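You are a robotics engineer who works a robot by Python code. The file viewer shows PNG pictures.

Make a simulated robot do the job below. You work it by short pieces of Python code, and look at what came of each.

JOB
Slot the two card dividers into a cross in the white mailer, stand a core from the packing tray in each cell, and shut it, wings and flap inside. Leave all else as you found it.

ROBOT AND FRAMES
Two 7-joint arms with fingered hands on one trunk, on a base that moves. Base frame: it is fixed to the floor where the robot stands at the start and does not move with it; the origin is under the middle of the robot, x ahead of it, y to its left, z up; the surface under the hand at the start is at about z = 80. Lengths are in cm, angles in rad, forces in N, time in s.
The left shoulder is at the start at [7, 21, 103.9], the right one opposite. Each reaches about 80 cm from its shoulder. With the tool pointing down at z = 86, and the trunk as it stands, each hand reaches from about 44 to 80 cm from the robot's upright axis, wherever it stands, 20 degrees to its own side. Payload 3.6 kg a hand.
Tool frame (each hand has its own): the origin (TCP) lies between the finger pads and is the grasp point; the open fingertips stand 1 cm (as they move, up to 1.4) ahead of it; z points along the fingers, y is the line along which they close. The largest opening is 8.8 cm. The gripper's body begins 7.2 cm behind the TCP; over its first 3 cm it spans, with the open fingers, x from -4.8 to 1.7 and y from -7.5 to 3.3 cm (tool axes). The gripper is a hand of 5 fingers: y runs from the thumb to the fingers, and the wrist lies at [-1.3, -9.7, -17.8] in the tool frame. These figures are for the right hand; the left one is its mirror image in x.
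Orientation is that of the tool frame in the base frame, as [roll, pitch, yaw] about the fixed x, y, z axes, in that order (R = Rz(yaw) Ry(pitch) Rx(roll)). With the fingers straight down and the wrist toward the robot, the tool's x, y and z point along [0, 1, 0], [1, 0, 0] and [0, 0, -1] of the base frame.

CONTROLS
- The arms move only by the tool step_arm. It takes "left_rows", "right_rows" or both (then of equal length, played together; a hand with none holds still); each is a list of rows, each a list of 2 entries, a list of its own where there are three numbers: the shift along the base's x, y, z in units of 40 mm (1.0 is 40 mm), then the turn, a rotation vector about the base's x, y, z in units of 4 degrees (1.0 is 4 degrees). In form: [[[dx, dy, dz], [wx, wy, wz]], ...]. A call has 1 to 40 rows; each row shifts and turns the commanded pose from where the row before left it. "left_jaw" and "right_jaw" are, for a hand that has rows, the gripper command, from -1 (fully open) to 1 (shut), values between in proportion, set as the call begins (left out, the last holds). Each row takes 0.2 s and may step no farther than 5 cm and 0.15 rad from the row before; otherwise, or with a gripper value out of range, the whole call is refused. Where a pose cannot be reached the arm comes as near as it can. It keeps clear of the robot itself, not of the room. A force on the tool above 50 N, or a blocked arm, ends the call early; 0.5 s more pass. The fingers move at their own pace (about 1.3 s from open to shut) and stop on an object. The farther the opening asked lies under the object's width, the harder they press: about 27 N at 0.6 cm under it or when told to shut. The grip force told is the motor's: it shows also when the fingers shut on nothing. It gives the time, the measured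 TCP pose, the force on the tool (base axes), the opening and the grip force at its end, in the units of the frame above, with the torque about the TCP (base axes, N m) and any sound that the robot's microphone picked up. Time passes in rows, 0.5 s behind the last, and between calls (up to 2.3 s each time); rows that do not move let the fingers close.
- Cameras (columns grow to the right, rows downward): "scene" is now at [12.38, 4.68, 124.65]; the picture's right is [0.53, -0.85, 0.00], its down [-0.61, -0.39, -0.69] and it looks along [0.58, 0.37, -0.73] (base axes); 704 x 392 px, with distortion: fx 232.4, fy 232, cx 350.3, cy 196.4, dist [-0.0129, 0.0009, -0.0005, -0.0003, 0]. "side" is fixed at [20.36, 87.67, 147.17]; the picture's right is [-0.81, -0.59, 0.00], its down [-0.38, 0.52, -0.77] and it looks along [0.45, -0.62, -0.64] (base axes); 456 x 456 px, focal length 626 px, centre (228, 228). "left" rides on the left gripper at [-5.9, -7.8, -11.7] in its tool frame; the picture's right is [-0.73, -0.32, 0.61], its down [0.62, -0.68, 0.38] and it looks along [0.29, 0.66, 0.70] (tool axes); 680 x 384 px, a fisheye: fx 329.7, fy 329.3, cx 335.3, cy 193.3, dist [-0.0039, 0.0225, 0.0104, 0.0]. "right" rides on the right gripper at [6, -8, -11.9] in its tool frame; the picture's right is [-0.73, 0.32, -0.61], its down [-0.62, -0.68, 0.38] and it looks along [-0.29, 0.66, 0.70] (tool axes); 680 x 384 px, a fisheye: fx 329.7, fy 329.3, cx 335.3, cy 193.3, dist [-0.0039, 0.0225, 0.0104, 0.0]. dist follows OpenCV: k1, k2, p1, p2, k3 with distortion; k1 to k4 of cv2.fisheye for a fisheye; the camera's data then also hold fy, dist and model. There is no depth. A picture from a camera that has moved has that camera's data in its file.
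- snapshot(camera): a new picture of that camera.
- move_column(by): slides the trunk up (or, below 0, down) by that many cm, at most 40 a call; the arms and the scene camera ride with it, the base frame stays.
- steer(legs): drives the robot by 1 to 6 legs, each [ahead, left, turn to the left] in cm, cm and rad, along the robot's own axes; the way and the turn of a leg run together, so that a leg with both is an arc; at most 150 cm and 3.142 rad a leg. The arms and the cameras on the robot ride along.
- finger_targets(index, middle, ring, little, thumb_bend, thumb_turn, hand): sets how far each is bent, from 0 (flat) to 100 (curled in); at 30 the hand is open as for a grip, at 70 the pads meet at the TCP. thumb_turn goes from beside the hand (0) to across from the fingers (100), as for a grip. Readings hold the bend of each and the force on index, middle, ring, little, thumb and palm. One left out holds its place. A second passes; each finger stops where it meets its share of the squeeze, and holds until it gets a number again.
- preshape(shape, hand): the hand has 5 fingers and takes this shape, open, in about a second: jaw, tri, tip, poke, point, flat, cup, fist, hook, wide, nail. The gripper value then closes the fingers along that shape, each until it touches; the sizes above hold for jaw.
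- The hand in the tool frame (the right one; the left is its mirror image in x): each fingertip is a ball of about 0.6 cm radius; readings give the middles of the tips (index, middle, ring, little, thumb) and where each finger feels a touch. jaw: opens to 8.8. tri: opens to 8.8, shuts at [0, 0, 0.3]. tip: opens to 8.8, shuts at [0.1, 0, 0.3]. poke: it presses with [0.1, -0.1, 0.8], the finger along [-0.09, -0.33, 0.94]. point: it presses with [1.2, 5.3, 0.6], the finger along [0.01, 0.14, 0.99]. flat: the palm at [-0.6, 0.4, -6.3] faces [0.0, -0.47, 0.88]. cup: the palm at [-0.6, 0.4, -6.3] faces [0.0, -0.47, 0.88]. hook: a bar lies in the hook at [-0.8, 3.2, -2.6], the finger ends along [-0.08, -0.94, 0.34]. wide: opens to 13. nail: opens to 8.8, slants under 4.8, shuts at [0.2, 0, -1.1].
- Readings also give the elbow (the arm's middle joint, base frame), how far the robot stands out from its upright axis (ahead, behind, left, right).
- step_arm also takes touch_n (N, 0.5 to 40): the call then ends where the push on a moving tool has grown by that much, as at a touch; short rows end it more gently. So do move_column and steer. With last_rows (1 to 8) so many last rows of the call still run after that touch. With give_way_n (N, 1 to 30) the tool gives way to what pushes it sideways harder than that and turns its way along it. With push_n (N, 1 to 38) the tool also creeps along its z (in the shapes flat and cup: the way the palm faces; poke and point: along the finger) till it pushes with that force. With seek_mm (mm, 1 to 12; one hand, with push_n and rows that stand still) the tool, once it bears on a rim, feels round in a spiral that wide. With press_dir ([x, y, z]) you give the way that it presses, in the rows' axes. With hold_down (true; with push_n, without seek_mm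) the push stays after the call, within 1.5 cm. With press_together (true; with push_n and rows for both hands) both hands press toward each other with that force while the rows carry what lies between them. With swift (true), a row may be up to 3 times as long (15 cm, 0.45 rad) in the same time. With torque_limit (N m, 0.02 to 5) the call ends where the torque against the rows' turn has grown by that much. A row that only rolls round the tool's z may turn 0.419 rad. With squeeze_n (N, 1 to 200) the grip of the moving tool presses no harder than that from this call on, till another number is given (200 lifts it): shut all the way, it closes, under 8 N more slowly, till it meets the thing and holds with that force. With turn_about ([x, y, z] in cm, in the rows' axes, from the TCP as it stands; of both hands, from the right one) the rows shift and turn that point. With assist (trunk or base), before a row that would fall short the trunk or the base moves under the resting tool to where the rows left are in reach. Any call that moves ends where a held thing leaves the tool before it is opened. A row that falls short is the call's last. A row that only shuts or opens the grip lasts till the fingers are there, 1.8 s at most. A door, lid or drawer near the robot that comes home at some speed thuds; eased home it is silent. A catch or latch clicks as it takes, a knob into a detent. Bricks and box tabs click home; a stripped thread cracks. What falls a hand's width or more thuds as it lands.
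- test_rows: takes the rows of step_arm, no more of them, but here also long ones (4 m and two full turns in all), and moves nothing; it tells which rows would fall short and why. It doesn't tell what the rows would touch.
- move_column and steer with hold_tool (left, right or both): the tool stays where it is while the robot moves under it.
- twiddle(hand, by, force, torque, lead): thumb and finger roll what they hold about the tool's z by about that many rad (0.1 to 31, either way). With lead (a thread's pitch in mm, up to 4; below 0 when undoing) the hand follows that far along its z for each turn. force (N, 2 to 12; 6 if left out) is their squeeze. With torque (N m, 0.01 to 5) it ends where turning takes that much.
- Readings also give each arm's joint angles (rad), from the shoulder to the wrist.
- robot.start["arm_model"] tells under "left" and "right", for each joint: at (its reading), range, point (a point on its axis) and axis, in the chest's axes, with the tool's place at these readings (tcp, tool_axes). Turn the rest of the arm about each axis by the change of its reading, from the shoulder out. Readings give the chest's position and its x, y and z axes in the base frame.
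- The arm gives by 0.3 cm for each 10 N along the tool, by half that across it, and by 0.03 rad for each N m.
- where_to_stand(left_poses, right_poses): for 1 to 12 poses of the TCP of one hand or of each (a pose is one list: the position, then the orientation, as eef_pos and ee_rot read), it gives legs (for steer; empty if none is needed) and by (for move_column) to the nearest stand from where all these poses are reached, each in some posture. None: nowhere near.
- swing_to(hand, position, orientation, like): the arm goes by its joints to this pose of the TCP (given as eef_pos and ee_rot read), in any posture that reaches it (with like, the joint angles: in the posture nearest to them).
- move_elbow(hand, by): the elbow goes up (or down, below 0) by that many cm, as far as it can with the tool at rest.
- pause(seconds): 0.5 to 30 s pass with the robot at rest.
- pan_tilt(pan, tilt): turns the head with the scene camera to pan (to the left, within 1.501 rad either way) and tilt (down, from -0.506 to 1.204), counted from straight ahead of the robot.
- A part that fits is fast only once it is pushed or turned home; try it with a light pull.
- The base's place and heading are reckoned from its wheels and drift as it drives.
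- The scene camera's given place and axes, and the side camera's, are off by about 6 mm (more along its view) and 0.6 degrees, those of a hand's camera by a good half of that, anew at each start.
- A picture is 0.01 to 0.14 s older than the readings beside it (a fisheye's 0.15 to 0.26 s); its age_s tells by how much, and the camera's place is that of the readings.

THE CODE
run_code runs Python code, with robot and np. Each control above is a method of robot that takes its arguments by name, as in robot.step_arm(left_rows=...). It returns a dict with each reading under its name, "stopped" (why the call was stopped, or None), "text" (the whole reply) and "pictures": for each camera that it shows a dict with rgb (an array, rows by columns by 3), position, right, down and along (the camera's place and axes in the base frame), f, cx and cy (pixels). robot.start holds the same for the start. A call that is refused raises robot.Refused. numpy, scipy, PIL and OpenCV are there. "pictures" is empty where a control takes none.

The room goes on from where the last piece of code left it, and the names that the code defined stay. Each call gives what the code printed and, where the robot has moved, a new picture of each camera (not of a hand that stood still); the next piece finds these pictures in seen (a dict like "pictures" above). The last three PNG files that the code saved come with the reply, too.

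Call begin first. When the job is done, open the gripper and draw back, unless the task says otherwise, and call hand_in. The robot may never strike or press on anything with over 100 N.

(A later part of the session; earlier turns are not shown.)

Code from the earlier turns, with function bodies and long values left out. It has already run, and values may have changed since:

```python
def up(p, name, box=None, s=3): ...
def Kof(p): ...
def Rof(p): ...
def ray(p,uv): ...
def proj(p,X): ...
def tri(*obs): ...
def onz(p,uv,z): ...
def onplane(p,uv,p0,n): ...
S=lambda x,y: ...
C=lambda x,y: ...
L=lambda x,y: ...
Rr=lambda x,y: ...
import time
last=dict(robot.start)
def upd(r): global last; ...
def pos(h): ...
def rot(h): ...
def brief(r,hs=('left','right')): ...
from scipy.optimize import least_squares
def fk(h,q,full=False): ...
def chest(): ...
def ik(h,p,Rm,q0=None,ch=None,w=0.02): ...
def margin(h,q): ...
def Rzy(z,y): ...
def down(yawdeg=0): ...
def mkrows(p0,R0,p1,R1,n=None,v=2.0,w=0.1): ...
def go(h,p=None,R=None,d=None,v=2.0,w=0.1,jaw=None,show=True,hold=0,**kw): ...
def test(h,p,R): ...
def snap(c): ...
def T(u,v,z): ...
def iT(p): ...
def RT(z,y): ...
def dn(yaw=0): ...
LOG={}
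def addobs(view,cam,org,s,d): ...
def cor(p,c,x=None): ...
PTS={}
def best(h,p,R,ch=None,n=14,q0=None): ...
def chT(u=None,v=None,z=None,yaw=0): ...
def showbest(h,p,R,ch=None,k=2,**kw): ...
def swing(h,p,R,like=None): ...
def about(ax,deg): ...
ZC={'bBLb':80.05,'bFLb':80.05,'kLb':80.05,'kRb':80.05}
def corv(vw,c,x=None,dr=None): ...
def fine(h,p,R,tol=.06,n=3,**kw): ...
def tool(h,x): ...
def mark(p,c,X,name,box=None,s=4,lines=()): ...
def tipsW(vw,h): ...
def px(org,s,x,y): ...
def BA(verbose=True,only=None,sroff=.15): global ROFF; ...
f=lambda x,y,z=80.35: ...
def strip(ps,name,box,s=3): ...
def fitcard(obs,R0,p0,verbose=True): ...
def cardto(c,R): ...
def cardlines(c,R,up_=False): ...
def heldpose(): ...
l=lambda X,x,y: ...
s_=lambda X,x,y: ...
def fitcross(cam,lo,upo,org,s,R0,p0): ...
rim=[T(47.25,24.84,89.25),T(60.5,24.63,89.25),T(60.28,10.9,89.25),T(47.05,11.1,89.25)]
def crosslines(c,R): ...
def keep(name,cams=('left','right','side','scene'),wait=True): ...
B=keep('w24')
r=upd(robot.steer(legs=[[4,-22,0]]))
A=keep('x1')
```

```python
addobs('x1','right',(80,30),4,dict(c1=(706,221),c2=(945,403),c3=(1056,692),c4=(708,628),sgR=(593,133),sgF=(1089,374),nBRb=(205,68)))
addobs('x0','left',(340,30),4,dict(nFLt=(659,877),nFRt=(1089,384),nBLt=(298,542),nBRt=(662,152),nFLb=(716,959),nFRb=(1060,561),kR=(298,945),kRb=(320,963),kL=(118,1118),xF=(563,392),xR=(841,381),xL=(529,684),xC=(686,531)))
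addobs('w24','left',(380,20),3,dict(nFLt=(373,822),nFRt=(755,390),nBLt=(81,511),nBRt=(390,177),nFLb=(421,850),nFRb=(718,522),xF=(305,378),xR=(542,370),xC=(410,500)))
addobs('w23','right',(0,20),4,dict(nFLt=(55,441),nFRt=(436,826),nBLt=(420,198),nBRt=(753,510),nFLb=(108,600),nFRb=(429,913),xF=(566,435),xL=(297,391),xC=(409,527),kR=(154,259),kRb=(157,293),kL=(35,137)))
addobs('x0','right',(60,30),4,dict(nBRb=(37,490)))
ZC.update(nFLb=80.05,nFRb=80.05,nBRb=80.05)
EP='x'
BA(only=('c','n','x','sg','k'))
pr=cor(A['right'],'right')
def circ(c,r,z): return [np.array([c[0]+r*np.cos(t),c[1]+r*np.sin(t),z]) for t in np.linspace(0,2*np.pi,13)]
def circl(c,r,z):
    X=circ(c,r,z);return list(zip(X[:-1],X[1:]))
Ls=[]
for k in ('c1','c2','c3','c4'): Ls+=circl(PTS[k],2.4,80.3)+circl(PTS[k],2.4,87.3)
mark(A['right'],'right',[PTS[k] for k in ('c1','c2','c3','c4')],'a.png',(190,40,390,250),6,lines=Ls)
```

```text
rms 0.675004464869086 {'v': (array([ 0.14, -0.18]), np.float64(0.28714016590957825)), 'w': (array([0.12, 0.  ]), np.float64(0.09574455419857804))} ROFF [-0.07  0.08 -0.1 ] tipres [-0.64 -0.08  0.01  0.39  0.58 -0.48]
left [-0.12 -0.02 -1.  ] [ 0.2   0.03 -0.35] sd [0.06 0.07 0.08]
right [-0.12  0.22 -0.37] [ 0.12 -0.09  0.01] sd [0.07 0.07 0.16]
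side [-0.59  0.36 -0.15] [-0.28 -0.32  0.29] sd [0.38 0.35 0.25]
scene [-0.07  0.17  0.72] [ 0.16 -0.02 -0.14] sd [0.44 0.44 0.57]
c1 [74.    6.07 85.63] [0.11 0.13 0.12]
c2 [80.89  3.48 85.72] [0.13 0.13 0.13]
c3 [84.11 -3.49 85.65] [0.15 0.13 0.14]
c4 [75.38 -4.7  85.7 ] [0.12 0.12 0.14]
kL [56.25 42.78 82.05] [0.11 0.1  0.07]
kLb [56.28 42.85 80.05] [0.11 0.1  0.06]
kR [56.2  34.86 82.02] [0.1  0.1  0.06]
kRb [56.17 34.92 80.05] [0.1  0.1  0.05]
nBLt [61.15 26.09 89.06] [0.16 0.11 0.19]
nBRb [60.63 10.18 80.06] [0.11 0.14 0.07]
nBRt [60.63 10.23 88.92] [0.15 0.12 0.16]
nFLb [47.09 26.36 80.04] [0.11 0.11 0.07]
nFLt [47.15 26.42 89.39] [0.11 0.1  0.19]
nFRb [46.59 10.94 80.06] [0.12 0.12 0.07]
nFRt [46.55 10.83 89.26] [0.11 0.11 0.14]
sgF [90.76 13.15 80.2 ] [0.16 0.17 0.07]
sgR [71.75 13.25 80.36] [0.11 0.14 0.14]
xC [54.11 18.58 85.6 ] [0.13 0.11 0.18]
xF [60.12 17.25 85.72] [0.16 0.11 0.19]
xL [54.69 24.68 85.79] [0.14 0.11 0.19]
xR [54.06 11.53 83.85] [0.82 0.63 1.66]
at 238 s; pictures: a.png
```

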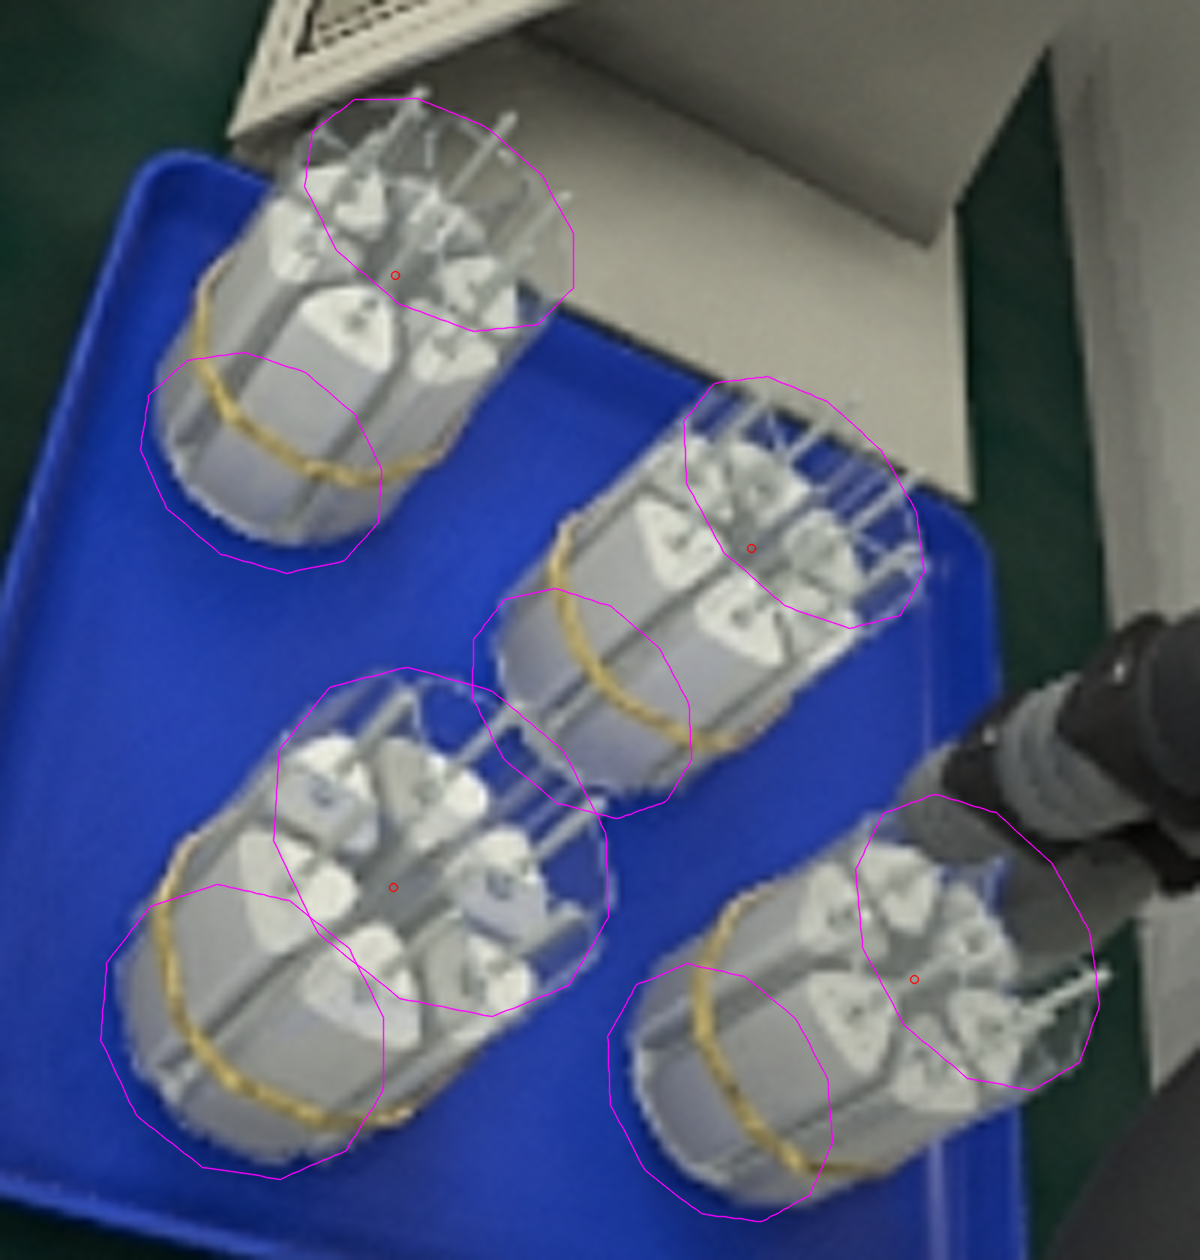

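```python
def RL(yaw,lean):
    R=dn(yaw);y=R.apply([0,1,0]);Rl=about(y,lean)*R
    if (-Rl.apply([0,0,1]))@R.apply([1,0,0])*lean<0: Rl=about(y,-lean)*R
    return Rl
print(iT(RL(90,28).apply([0,0,1])))
poses={'c3':(T(84.1,-3.5,86.7),RL(60,28)),'c3up':(T(82,-3.5,97),RL(60,28)),'c2':(T(80.9,3.5,86.7),RL(60,28)),'c1':(T(74,6.1,86.7),RL(60,0)),'c4':(T(75.4,-4.7,86.7),RL(50,0)),
'BL':(T(57,21,88),RL(95,28)),'BLup':(T(56,21,98),RL(95,28)),'BR':(T(56.8,15,88),RL(45,28)),'FL':(T(51.5,22,88),RL(45,0)),'FLup':(T(51.5,22,98),RL(45,0)),'FR':(T(51,16,88),RL(45,0))}
t0=time.time()
for (u,v,z) in [(8.2,9.3,119.6),(12,9.3,119.6),(12,9.3,112),(12,16,116),(15,12,120)]:
    out=[]
    for k,(p,R) in poses.items():
        o=best('right',p,R,chT(u,v,z),n=1,q0=[1.5,.5,-1.7,1.2,1.5,-1.0,0.])
        out.append('%s %.2f'%(k,o[0][0] if o else -1))
    print(u,v,z,out)
print(time.time()-t0)
```

```text
[ 0.47 -0.   -0.88]
8.2 9.3 119.6 ['c3 -1.00', 'c3up 0.74', 'c2 0.55', 'c1 0.60', 'c4 0.58', 'BL 0.67', 'BLup 0.66', 'BR 0.30', 'FL 0.50', 'FLup 0.50', 'FR 0.50']
12 9.3 119.6 ['c3 0.75', 'c3up 0.73', 'c2 0.71', 'c1 0.67', 'c4 0.74', 'BL 0.61', 'BLup 0.57', 'BR 0.22', 'FL 0.49', 'FLup 0.50', 'FR 0.46']
12 9.3 112 ['c3 0.79', 'c3up 0.56', 'c2 0.71', 'c1 0.55', 'c4 0.60', 'BL 0.63', 'BLup 0.50', 'BR 0.31', 'FL 0.50', 'FLup 0.50', 'FR 0.37']
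12 16 116 ['c3 0.83', 'c3up 0.65', 'c2 0.86', 'c1 0.58', 'c4 0.64', 'BL 0.52', 'BLup 0.41', 'BR 0.25', 'FL 0.41', 'FLup 0.34', 'FR 0.27']
15 12 120 ['c3 0.89', 'c3up 0.74', 'c2 0.77', 'c1 0.72', 'c4 0.79', 'BL 0.56', 'BLup 0.41', 'BR 0.17', 'FL 0.46', 'FLup 0.37', 'FR 0.31']
5.396578788757324
at 238 s; pictures: none, as the robot has not moved
```

```python
for z in (114,110):
    out=[]
    for k,(p,R) in poses.items():
        o=best('right',p,R,chT(z=z),n=1,q0=[1.5,.5,-1.7,1.2,1.5,-1.0,0.])
        out.append('%s %.2f'%(k,o[0][0] if o else -1))
    print(z,out)
go('right',T(70,-10,106),RL(60,28),jaw=-.5)
go('left',T(50,45,112),dn(-10))
r=upd(robot.move_column(by=-7));print(iT(pos('left')),iT(pos('right')),iT(r['chest position']))
print(last['right_joint angles'],last['right_fingertips'],last['right_opening'])
rows=mkrows(pos('right'),rot('right'),T(84.1,-3.5,93),RL(60,28))+mkrows(T(84.1,-3.5,93),RL(60,28),T(84.1,-3.5,86.6),RL(60,28))
print(robot.test_rows(right_rows=rows)['text'])
```

```text
114 ['c3 0.57', 'c3up 0.62', 'c2 0.64', 'c1 0.54', 'c4 0.55', 'BL 0.59', 'BLup 0.57', 'BR 0.34', 'FL 0.50', 'FLup 0.50', 'FR 0.49']
110 ['c3 0.66', 'c3up 0.52', 'c2 0.67', 'c1 0.50', 'c4 0.52', 'BL 0.67', 'BLup 0.50', 'BR 0.37', 'FL 0.50', 'FLup 0.50', 'FR 0.46']
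t 239.6 stopped: None
  right p [70.67, 2.26, 106.07] rpy [3.139, 0.487, 2.796] F [-0.5, 0.0, 0.7] T [0.01, -0.03, -0.01] open 6.59 gf 0.0 ff [0.0, 0.0, 0.1, 0.0, 0.1, 0.0]
  + right joints allow a turn about the tool's z of [2.269, -1.571]
t 241.8 stopped: None
  left p [41.52, 53.18, 111.88] rpy [-3.136, 0.002, 1.568] F [-0.1, 0.2, 0.5] T [-0.01, -0.01, -0.02] open 1.81 gf 0.0 ff [0.1, 0.0, 0.0, 0.0, 0.0, 0.0]
  + left joints allow a turn about the tool's z of [1.047, -0.175]
[ 49.97  45.11 105.06] [ 69.88 -10.    99.06] [  8.45   9.54 112.58]
[1.888, 0.873, -1.911, 1.707, 1.44, -0.707, -0.267] [[0.73, 3.84, 0.41], [-0.71, 3.87, 0.29], [-2.06, -0.59, -4.66], [-3.05, -0.64, -5.22], [-0.02, -3.89, 0.22]] 6.59
every row is in reach
right fingertips at the last pose, as now bent (base frame): [[84.4, 15.0, 85.9], [85.6, 14.6, 86.7], [83.0, 10.8, 91.7], [83.5, 10.4, 92.7], [82.2, 7.5, 86.4]]
at 243 s; pictures: scene, right, left, side
```

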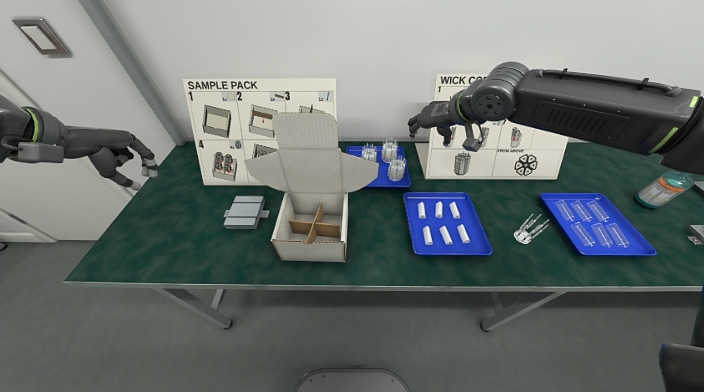

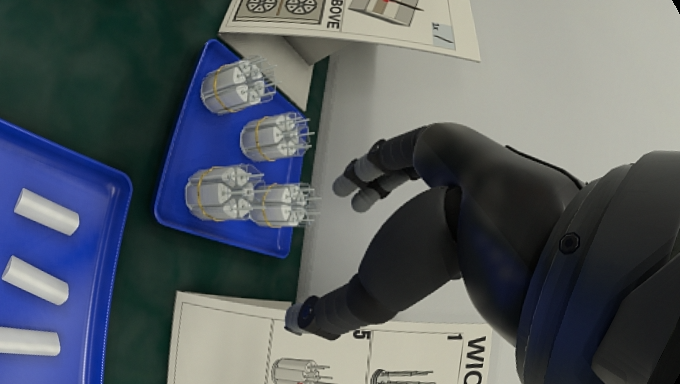

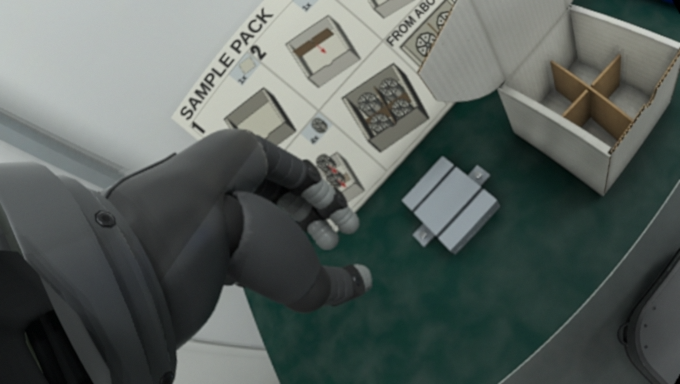

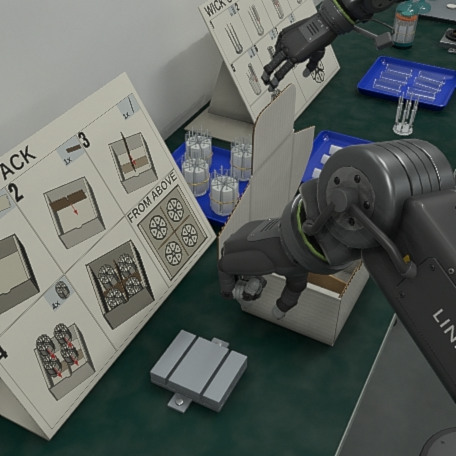

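```python
def tipsto(c,R): return np.array(c)-R.apply([0,0,.3])
Rk=RL(60,28);c=PTS['c3'].copy();c[2]=86.25
go('right',tipsto(c+[0,0,9],Rk),Rk)
go('right',tipsto(c+[0,0,3.5],Rk),Rk,v=1)
A=keep('x2');print(iT(tool('right',[0,0,.3])))
def corelines(c,z0=80.4): return circl(c,2.35,z0)+circl(c,2.35,z0+6.9)
mark(A['right'],'right',[PTS[k] for k in ('c1','c2','c3','c4')],'a.png',(160,130,420,384),4,lines=corelines(c))
up(A['side'],'b.png',(160,70,300,230),6)
```

```text
t 245.8 stopped: None
  right p [83.42, 11.4, 95.6] rpy [-3.141, 0.486, 2.789] F [0.8, -0.5, -0.1] T [0.0, -0.01, 0.01] open 6.59 gf 0.1 ff [0.0, 0.1, 0.0, 0.0, 0.0, 0.0]
  + right joints allow a turn about the tool's z of [0.175, -0.175]
t 247.5 stopped: None
  right p [83.3, 11.16, 89.79] rpy [3.14, 0.486, 2.788] F [-0.7, -0.6, 0.3] T [-0.03, -0.03, 0.02] open 6.59 gf 0.1 ff [0.0, 0.1, 0.0, 0.0, 0.0, 0.1]
  + right joints allow a turn about the tool's z of [0.0, -0.175]
[84.09 -3.53 89.54]
at 248 s; pictures: scene, right, side, a.png, b.png
```

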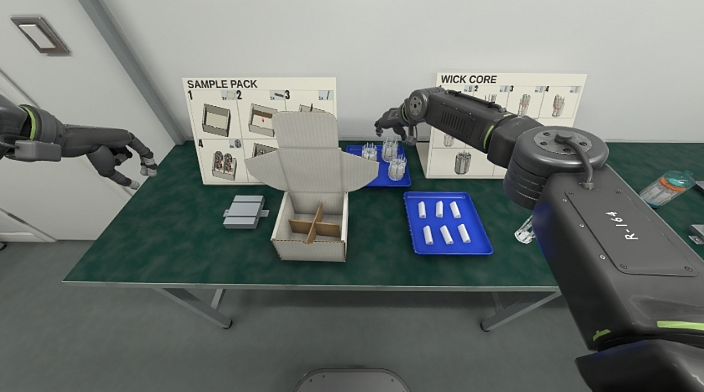

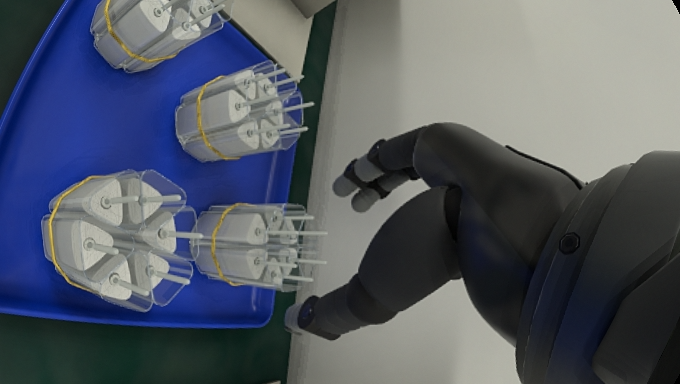

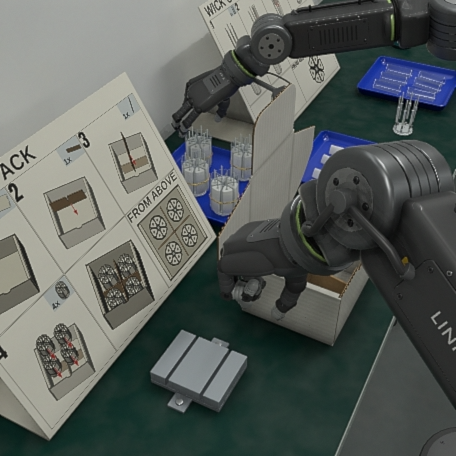

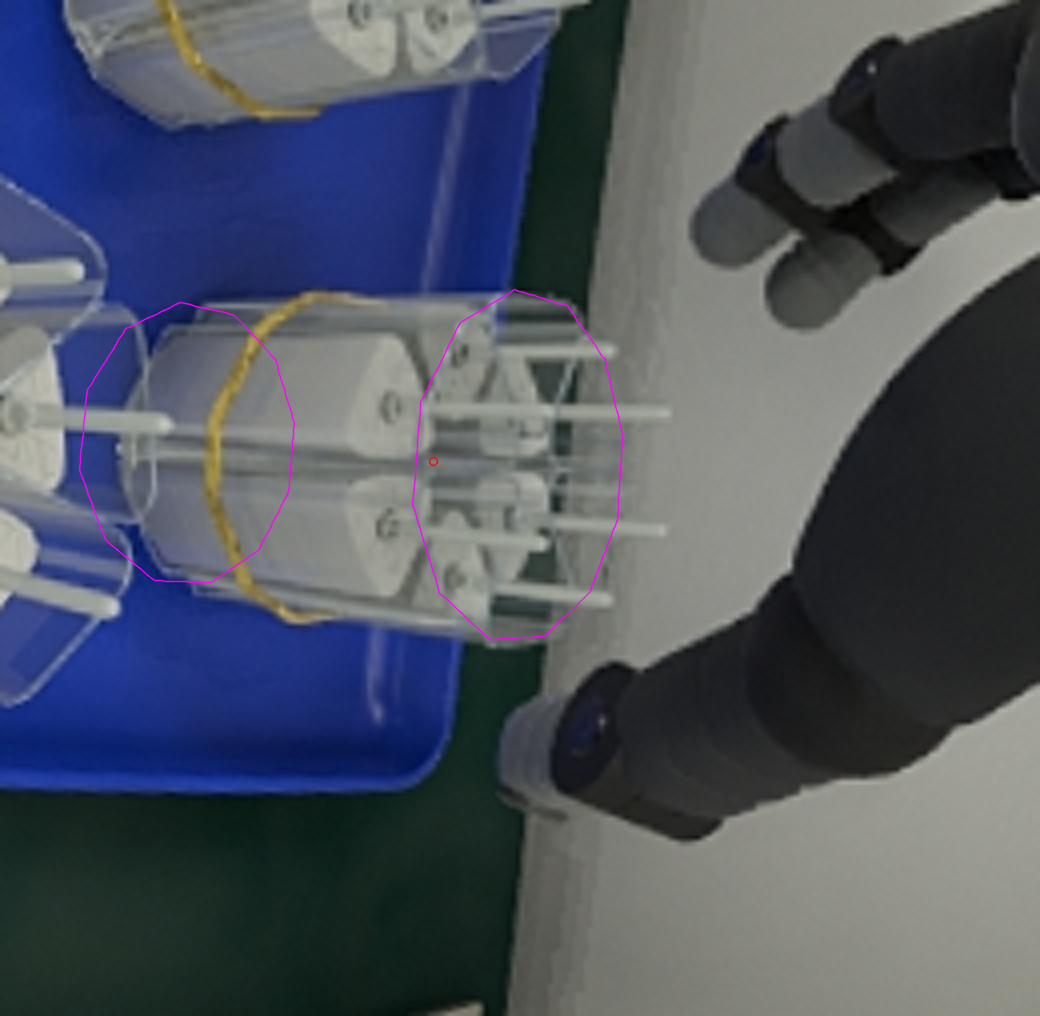

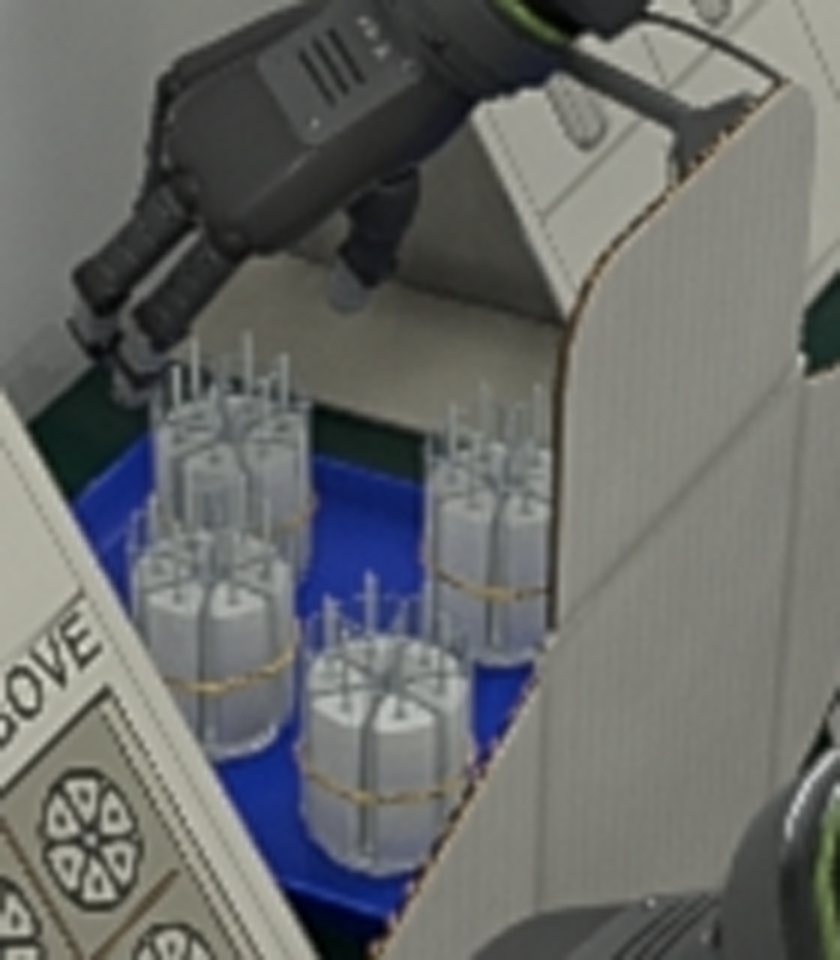

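```python
r=go('right',tipsto(c,Rk),Rk,v=.5,touch_n=2);print(iT(tool('right',[0,0,.3])))
A0=snap('right')
r=go('right',d=[0,0,0],jaw=1,squeeze_n=6,hold=10);print(r['right_fingertips'])
A1=snap('right')
strip([A0,A1],'a.png',(200,150,440,360),3)
```

```text
t 250.0 stopped: None
  right p [83.17, 11.13, 86.51] rpy [3.14, 0.493, 2.795] F [-0.6, 0.2, -0.1] T [0.01, 0.01, -0.02] open 6.59 gf 0.2 ff [0.1, 0.0, 0.0, 0.0, 0.0, 0.1]
  + right joints allow a turn about the tool's z of [0.0, -0.175]
[83.96 -3.55 86.25]
t 253.2 stopped: None
  right p [83.17, 11.14, 86.51] rpy [3.14, 0.493, 2.795] F [-0.6, -0.4, -0.3] T [-0.01, -0.03, 0.02] open 4.23 gf 5.3 ff [2.5, 3.3, 0.0, 0.0, 5.5, 0.0]
  + left_mean force [-0.09, -0.08, 0.01]
  + right_mean force [0.04, 0.05, -0.1]
  + right_touch [[0.58, 2.14, 0.41], [-0.55, 2.23, 0.29], None, None, [-0.09, -2.51, 0.21]]
  + right joints allow a turn about the tool's z of [0.0, -0.175]
[[0.71, 2.61, 0.25], [-0.76, 2.74, 0.3], [-2.11, -0.45, -5.5], [-3.09, -0.56, -5.83], [0.0, -2.84, 0.2]]
at 253 s; pictures: scene, right, side, a.png
```

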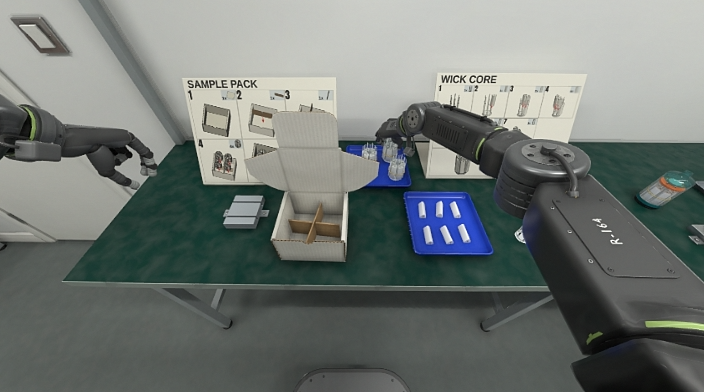

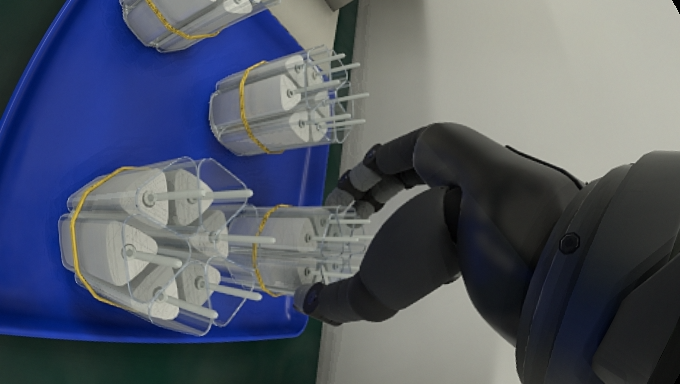

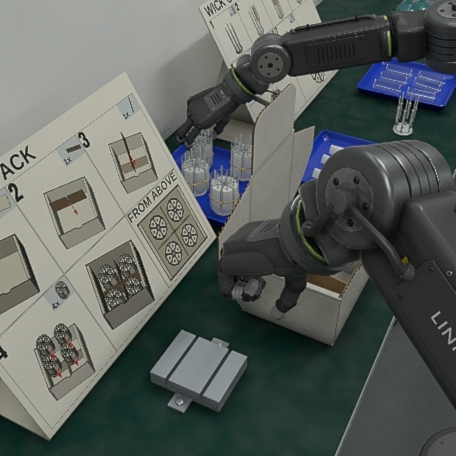

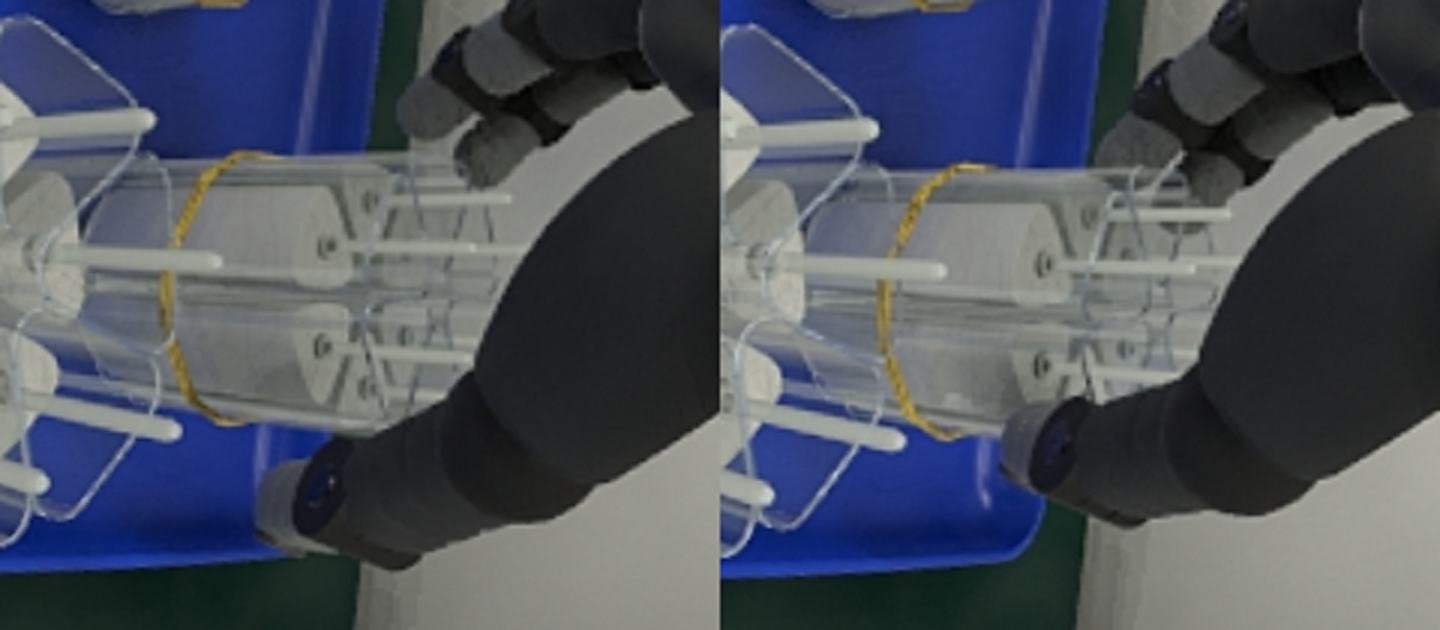

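```python
go('right',d=[0,0,1.2],v=.4);A0=snap('right')
upd(robot.pause(seconds=2));A1=snap('right')
r=go('right',d=T(-.5,0,9.5),v=1.2);A2=snap('right')
strip([A0,A1,A2],'a.png',(200,170,400,350),3)
```

```text
t 254.4 stopped: None
  right p [83.05, 11.21, 87.86] rpy [3.14, 0.493, 2.795] F [0.4, 0.3, 1.0] T [-0.02, 0.0, -0.01] open 4.23 gf 6.8 ff [2.6, 3.2, 0.0, 0.1, 5.5, 0.0]
  + right_touch [[0.57, 2.15, 0.43], [-0.59, 2.3, 0.32], None, None, [-0.12, -2.48, 0.33]]
  + right joints allow a turn about the tool's z of [0.0, -0.175]
t 258.4 stopped: None
  right p [82.82, 11.2, 97.35] rpy [-3.141, 0.493, 2.796] F [-0.1, 0.4, -0.6] T [-0.01, -0.02, 0.01] open 4.23 gf 5.9 ff [2.5, 3.2, 0.1, 0.0, 5.4, 0.0]
  + right_touch [[0.55, 2.27, 0.37], [-0.57, 2.29, 0.32], None, None, [-0.18, -2.59, 0.32]]
  + right joints allow a turn about the tool's z of [0.175, -0.175]
at 258 s; pictures: scene, right, side, a.png
```

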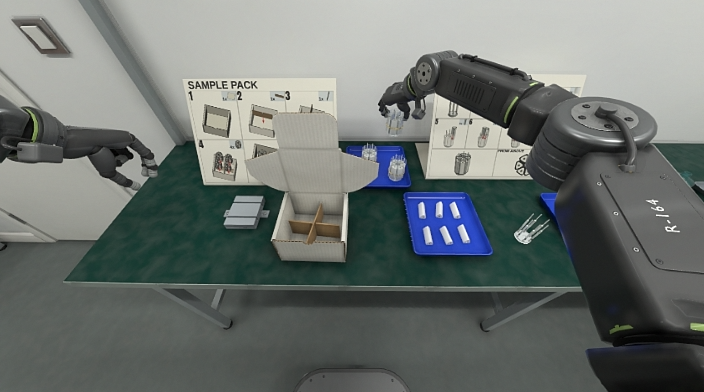

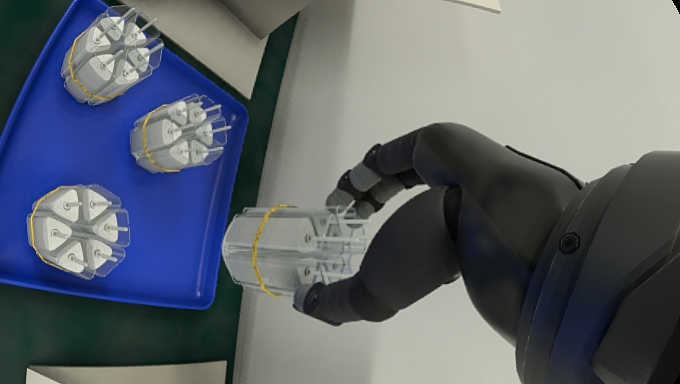

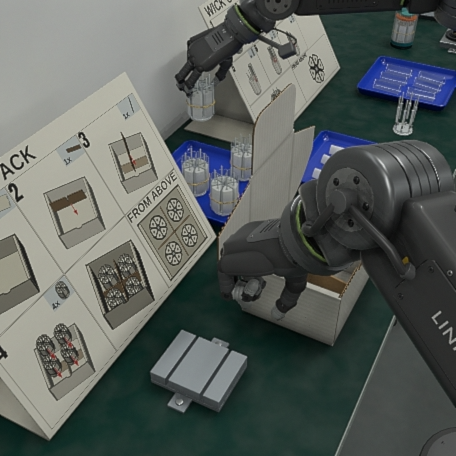

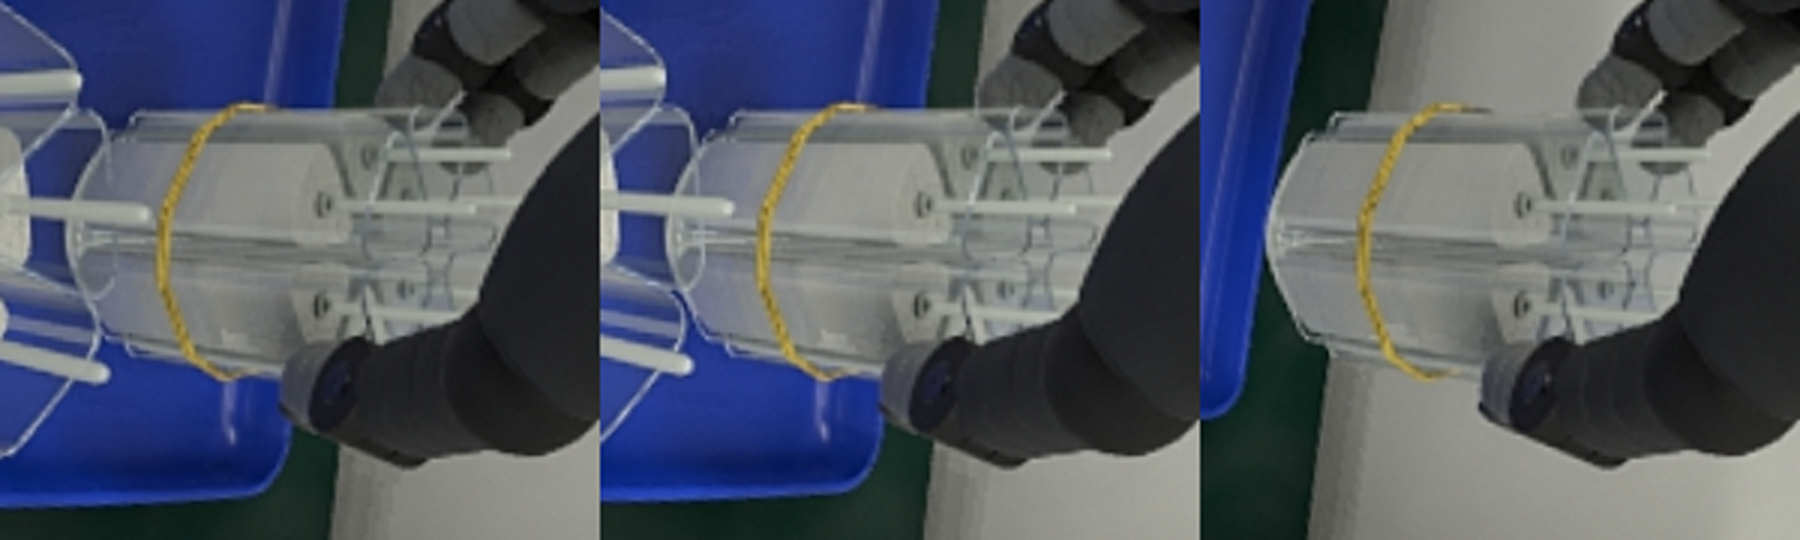

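```python
go('left',T(47,37,106),dn(-10),show=False)
go('right',T(68,-8,97.3),RL(60,28),v=1.8,show=False)
go('right',T(52,-7,97.3),RL(75,28),v=1.8,show=False)
Rq=RL(95,28)
go('right',T(52,19,97.3),Rq,v=1.8)
cB=T(57.05,21.1,0)
go('right',tipsto(cB+[0,0,96],Rq),Rq,v=.8)
A=keep('x3');print(last['right_joint angles'],iT(tool('right',[0,0,.3])))
ct=tool('right',[0,-.05,.3])
mark(A['left'],'left',[],'a.png',(340,0,640,300),4,lines=corelines(ct,ct[2]-5.85)+circl(cB,2.35,85.8))
up(A['side'],'b.png',(210,100,400,340),5)
```

```text
t 269.0 stopped: None
  right p [48.1, 27.79, 97.21] rpy [3.138, 0.483, -2.88] F [0.0, 0.4, -0.3] T [0.01, 0.04, 0.03] open 4.16 gf 5.3 ff [2.6, 2.9, 0.0, 0.1, 5.2, 0.0]
  + right_touch [[0.67, 2.14, 0.38], [-0.57, 2.27, 0.29], None, None, [0.04, -2.46, 0.34]]
  + right joints allow a turn about the tool's z of [1.047, -2.094]
t 270.9 stopped: None
  right p [52.32, 30.5, 96.35] rpy [-3.141, 0.489, -2.877] F [-0.2, -0.3, -0.2] T [-0.04, -0.02, 0.01] open 4.16 gf 5.8 ff [2.3, 3.4, 0.0, 0.0, 5.5, 0.0]
  + right_touch [[0.63, 2.19, 0.46], [-0.6, 2.25, 0.32], None, None, [-0.03, -2.46, 0.41]]
  + right joints allow a turn about the tool's z of [1.222, -1.745]
[1.803, 0.281, -1.824, 1.806, 1.293, -0.635, -0.082] [56.98 20.96 96.08]
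at 271 s; pictures: scene, right, left, side, a.png, b.png
```

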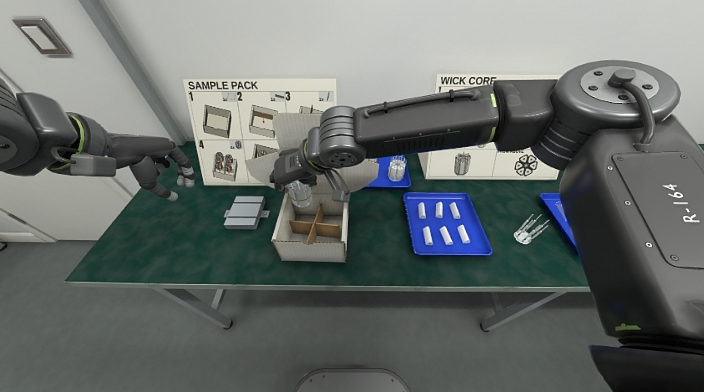

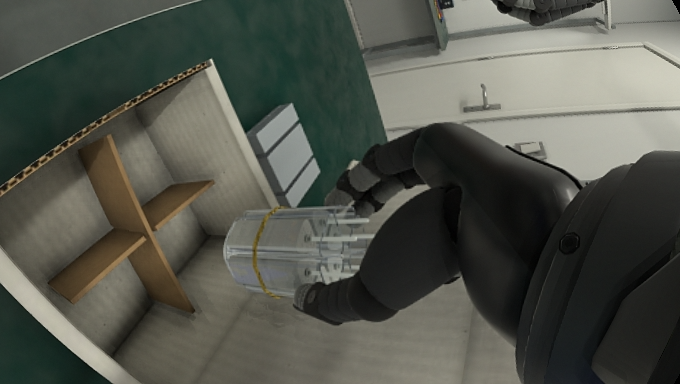

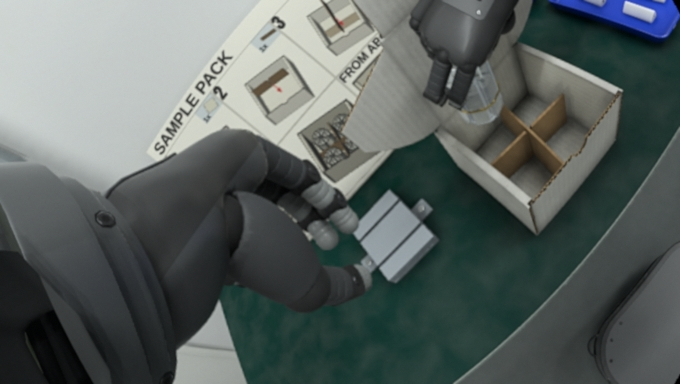

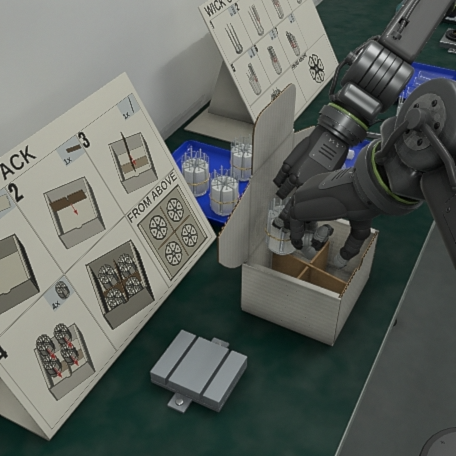

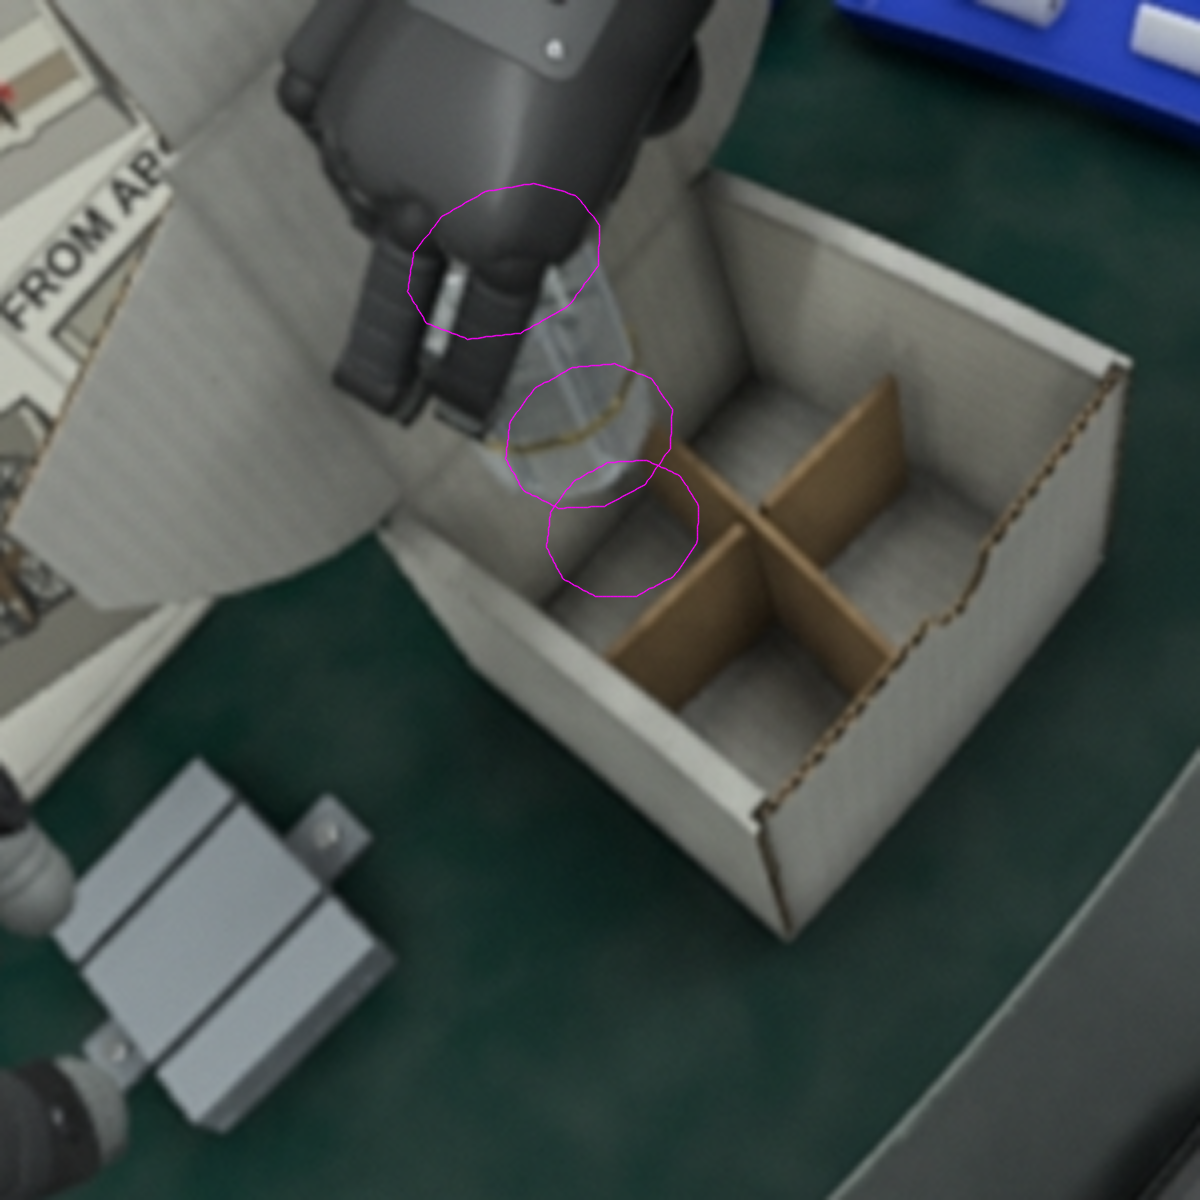

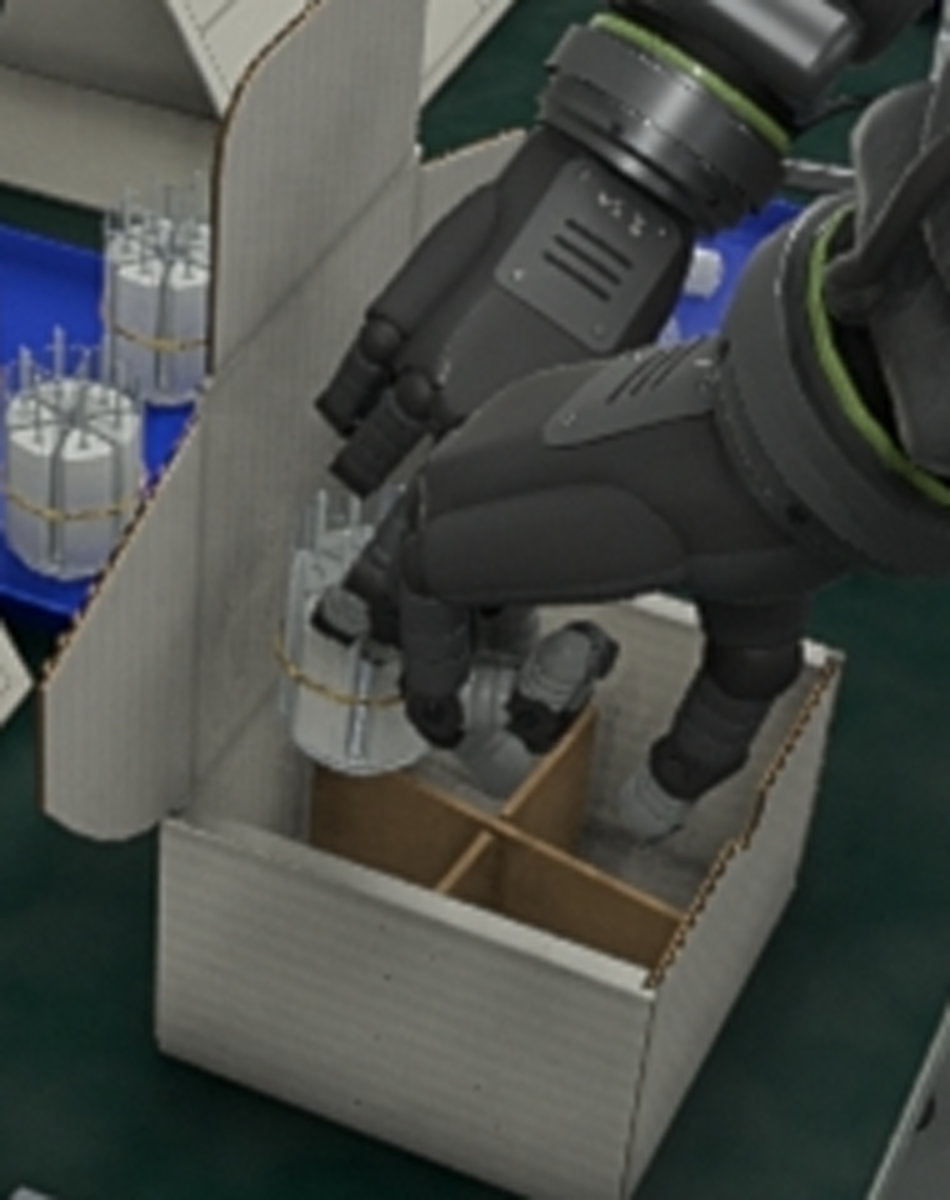

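```python
def bandpts(p,box):
    im=p['rgb'][box[1]:box[3],box[0]:box[2]].astype(float)
    y=(im[...,0]+im[...,1])/2-im[...,2]
    m=(y>max(14,.55*y.max()))&(im[...,1]>.8*im[...,0])
    yy,xx=np.nonzero(m);return np.stack([xx+box[0],yy+box[1]],1).astype(float)
def fitband(obs,c0,r=2.38,zfix=None):
    t=np.linspace(0,2*np.pi,240)
    def f(x):
        X=np.stack([x[0]+r*np.cos(t),x[1]+r*np.sin(t),0*t+x[2]],1);res=[]
        for p,q in obs:
            uv=proj(p,X);d=np.linalg.norm(q[:,None]-uv[None],axis=2).min(1);res.append(d/np.sqrt(len(q))*5)
        if zfix is not None: res.append([(x[2]-zfix)*30])
        return np.concatenate(res)
    s=least_squares(f,c0,loss='soft_l1');return s.x,np.sqrt(2*s.cost)
X2=LOG['x2']['pics']
b0,_=fitband([(cor(X2['right'],'right'),bandpts(X2['right'],(205,198,262,290))),(cor(LOG['x1']['pics']['right'],'right'),bandpts(LOG['x1']['pics']['right'],(300,185,345,240)))],[*PTS['c3'][:2],83.2]);print('band in tray',iT(b0),_)
obs=[(cor(A['right'],'right'),bandpts(A['right'],(245,200,290,300))),(cor(A['left'],'left'),bandpts(A['left'],(463,95,499,115))),(cor(A['side'],'side'),bandpts(A['side'],(264,226,290,243)))]
print([len(o[1]) for o in obs])
b1,_=fitband(obs,ct-[0,0,3.2]);print(iT(b1),_,'tips',iT(ct))
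mark(A['right'],'right',[PTS['xC'],PTS['xF'],PTS['xL']],'a.png',(40,110,400,384),3,lines=corelines(ct,ct[2]-5.85)+circl(b1,2.38,b1[2])+circl(cB,2.35,85.8))
mark(A['side'],'side',[PTS['xC'],PTS['xF'],PTS['xL']],'b.png',(240,180,340,290),8,lines=corelines(ct,ct[2]-5.85)+circl(b1,2.38,b1[2]))
mark(A['left'],'left',[PTS['xC'],PTS['xF'],PTS['xL']],'c.png',(430,50,570,180),7,lines=circl(b1,2.38,b1[2]))
```

```text
band in tray [84.1  -3.64 83.67] 10.883036565796566
[370, 84, 55]
[57.42 21.18 93.03] 8.771969626309062 tips [56.99 20.91 96.08]
at 271 s; pictures: a.png, b.png, c.png
```

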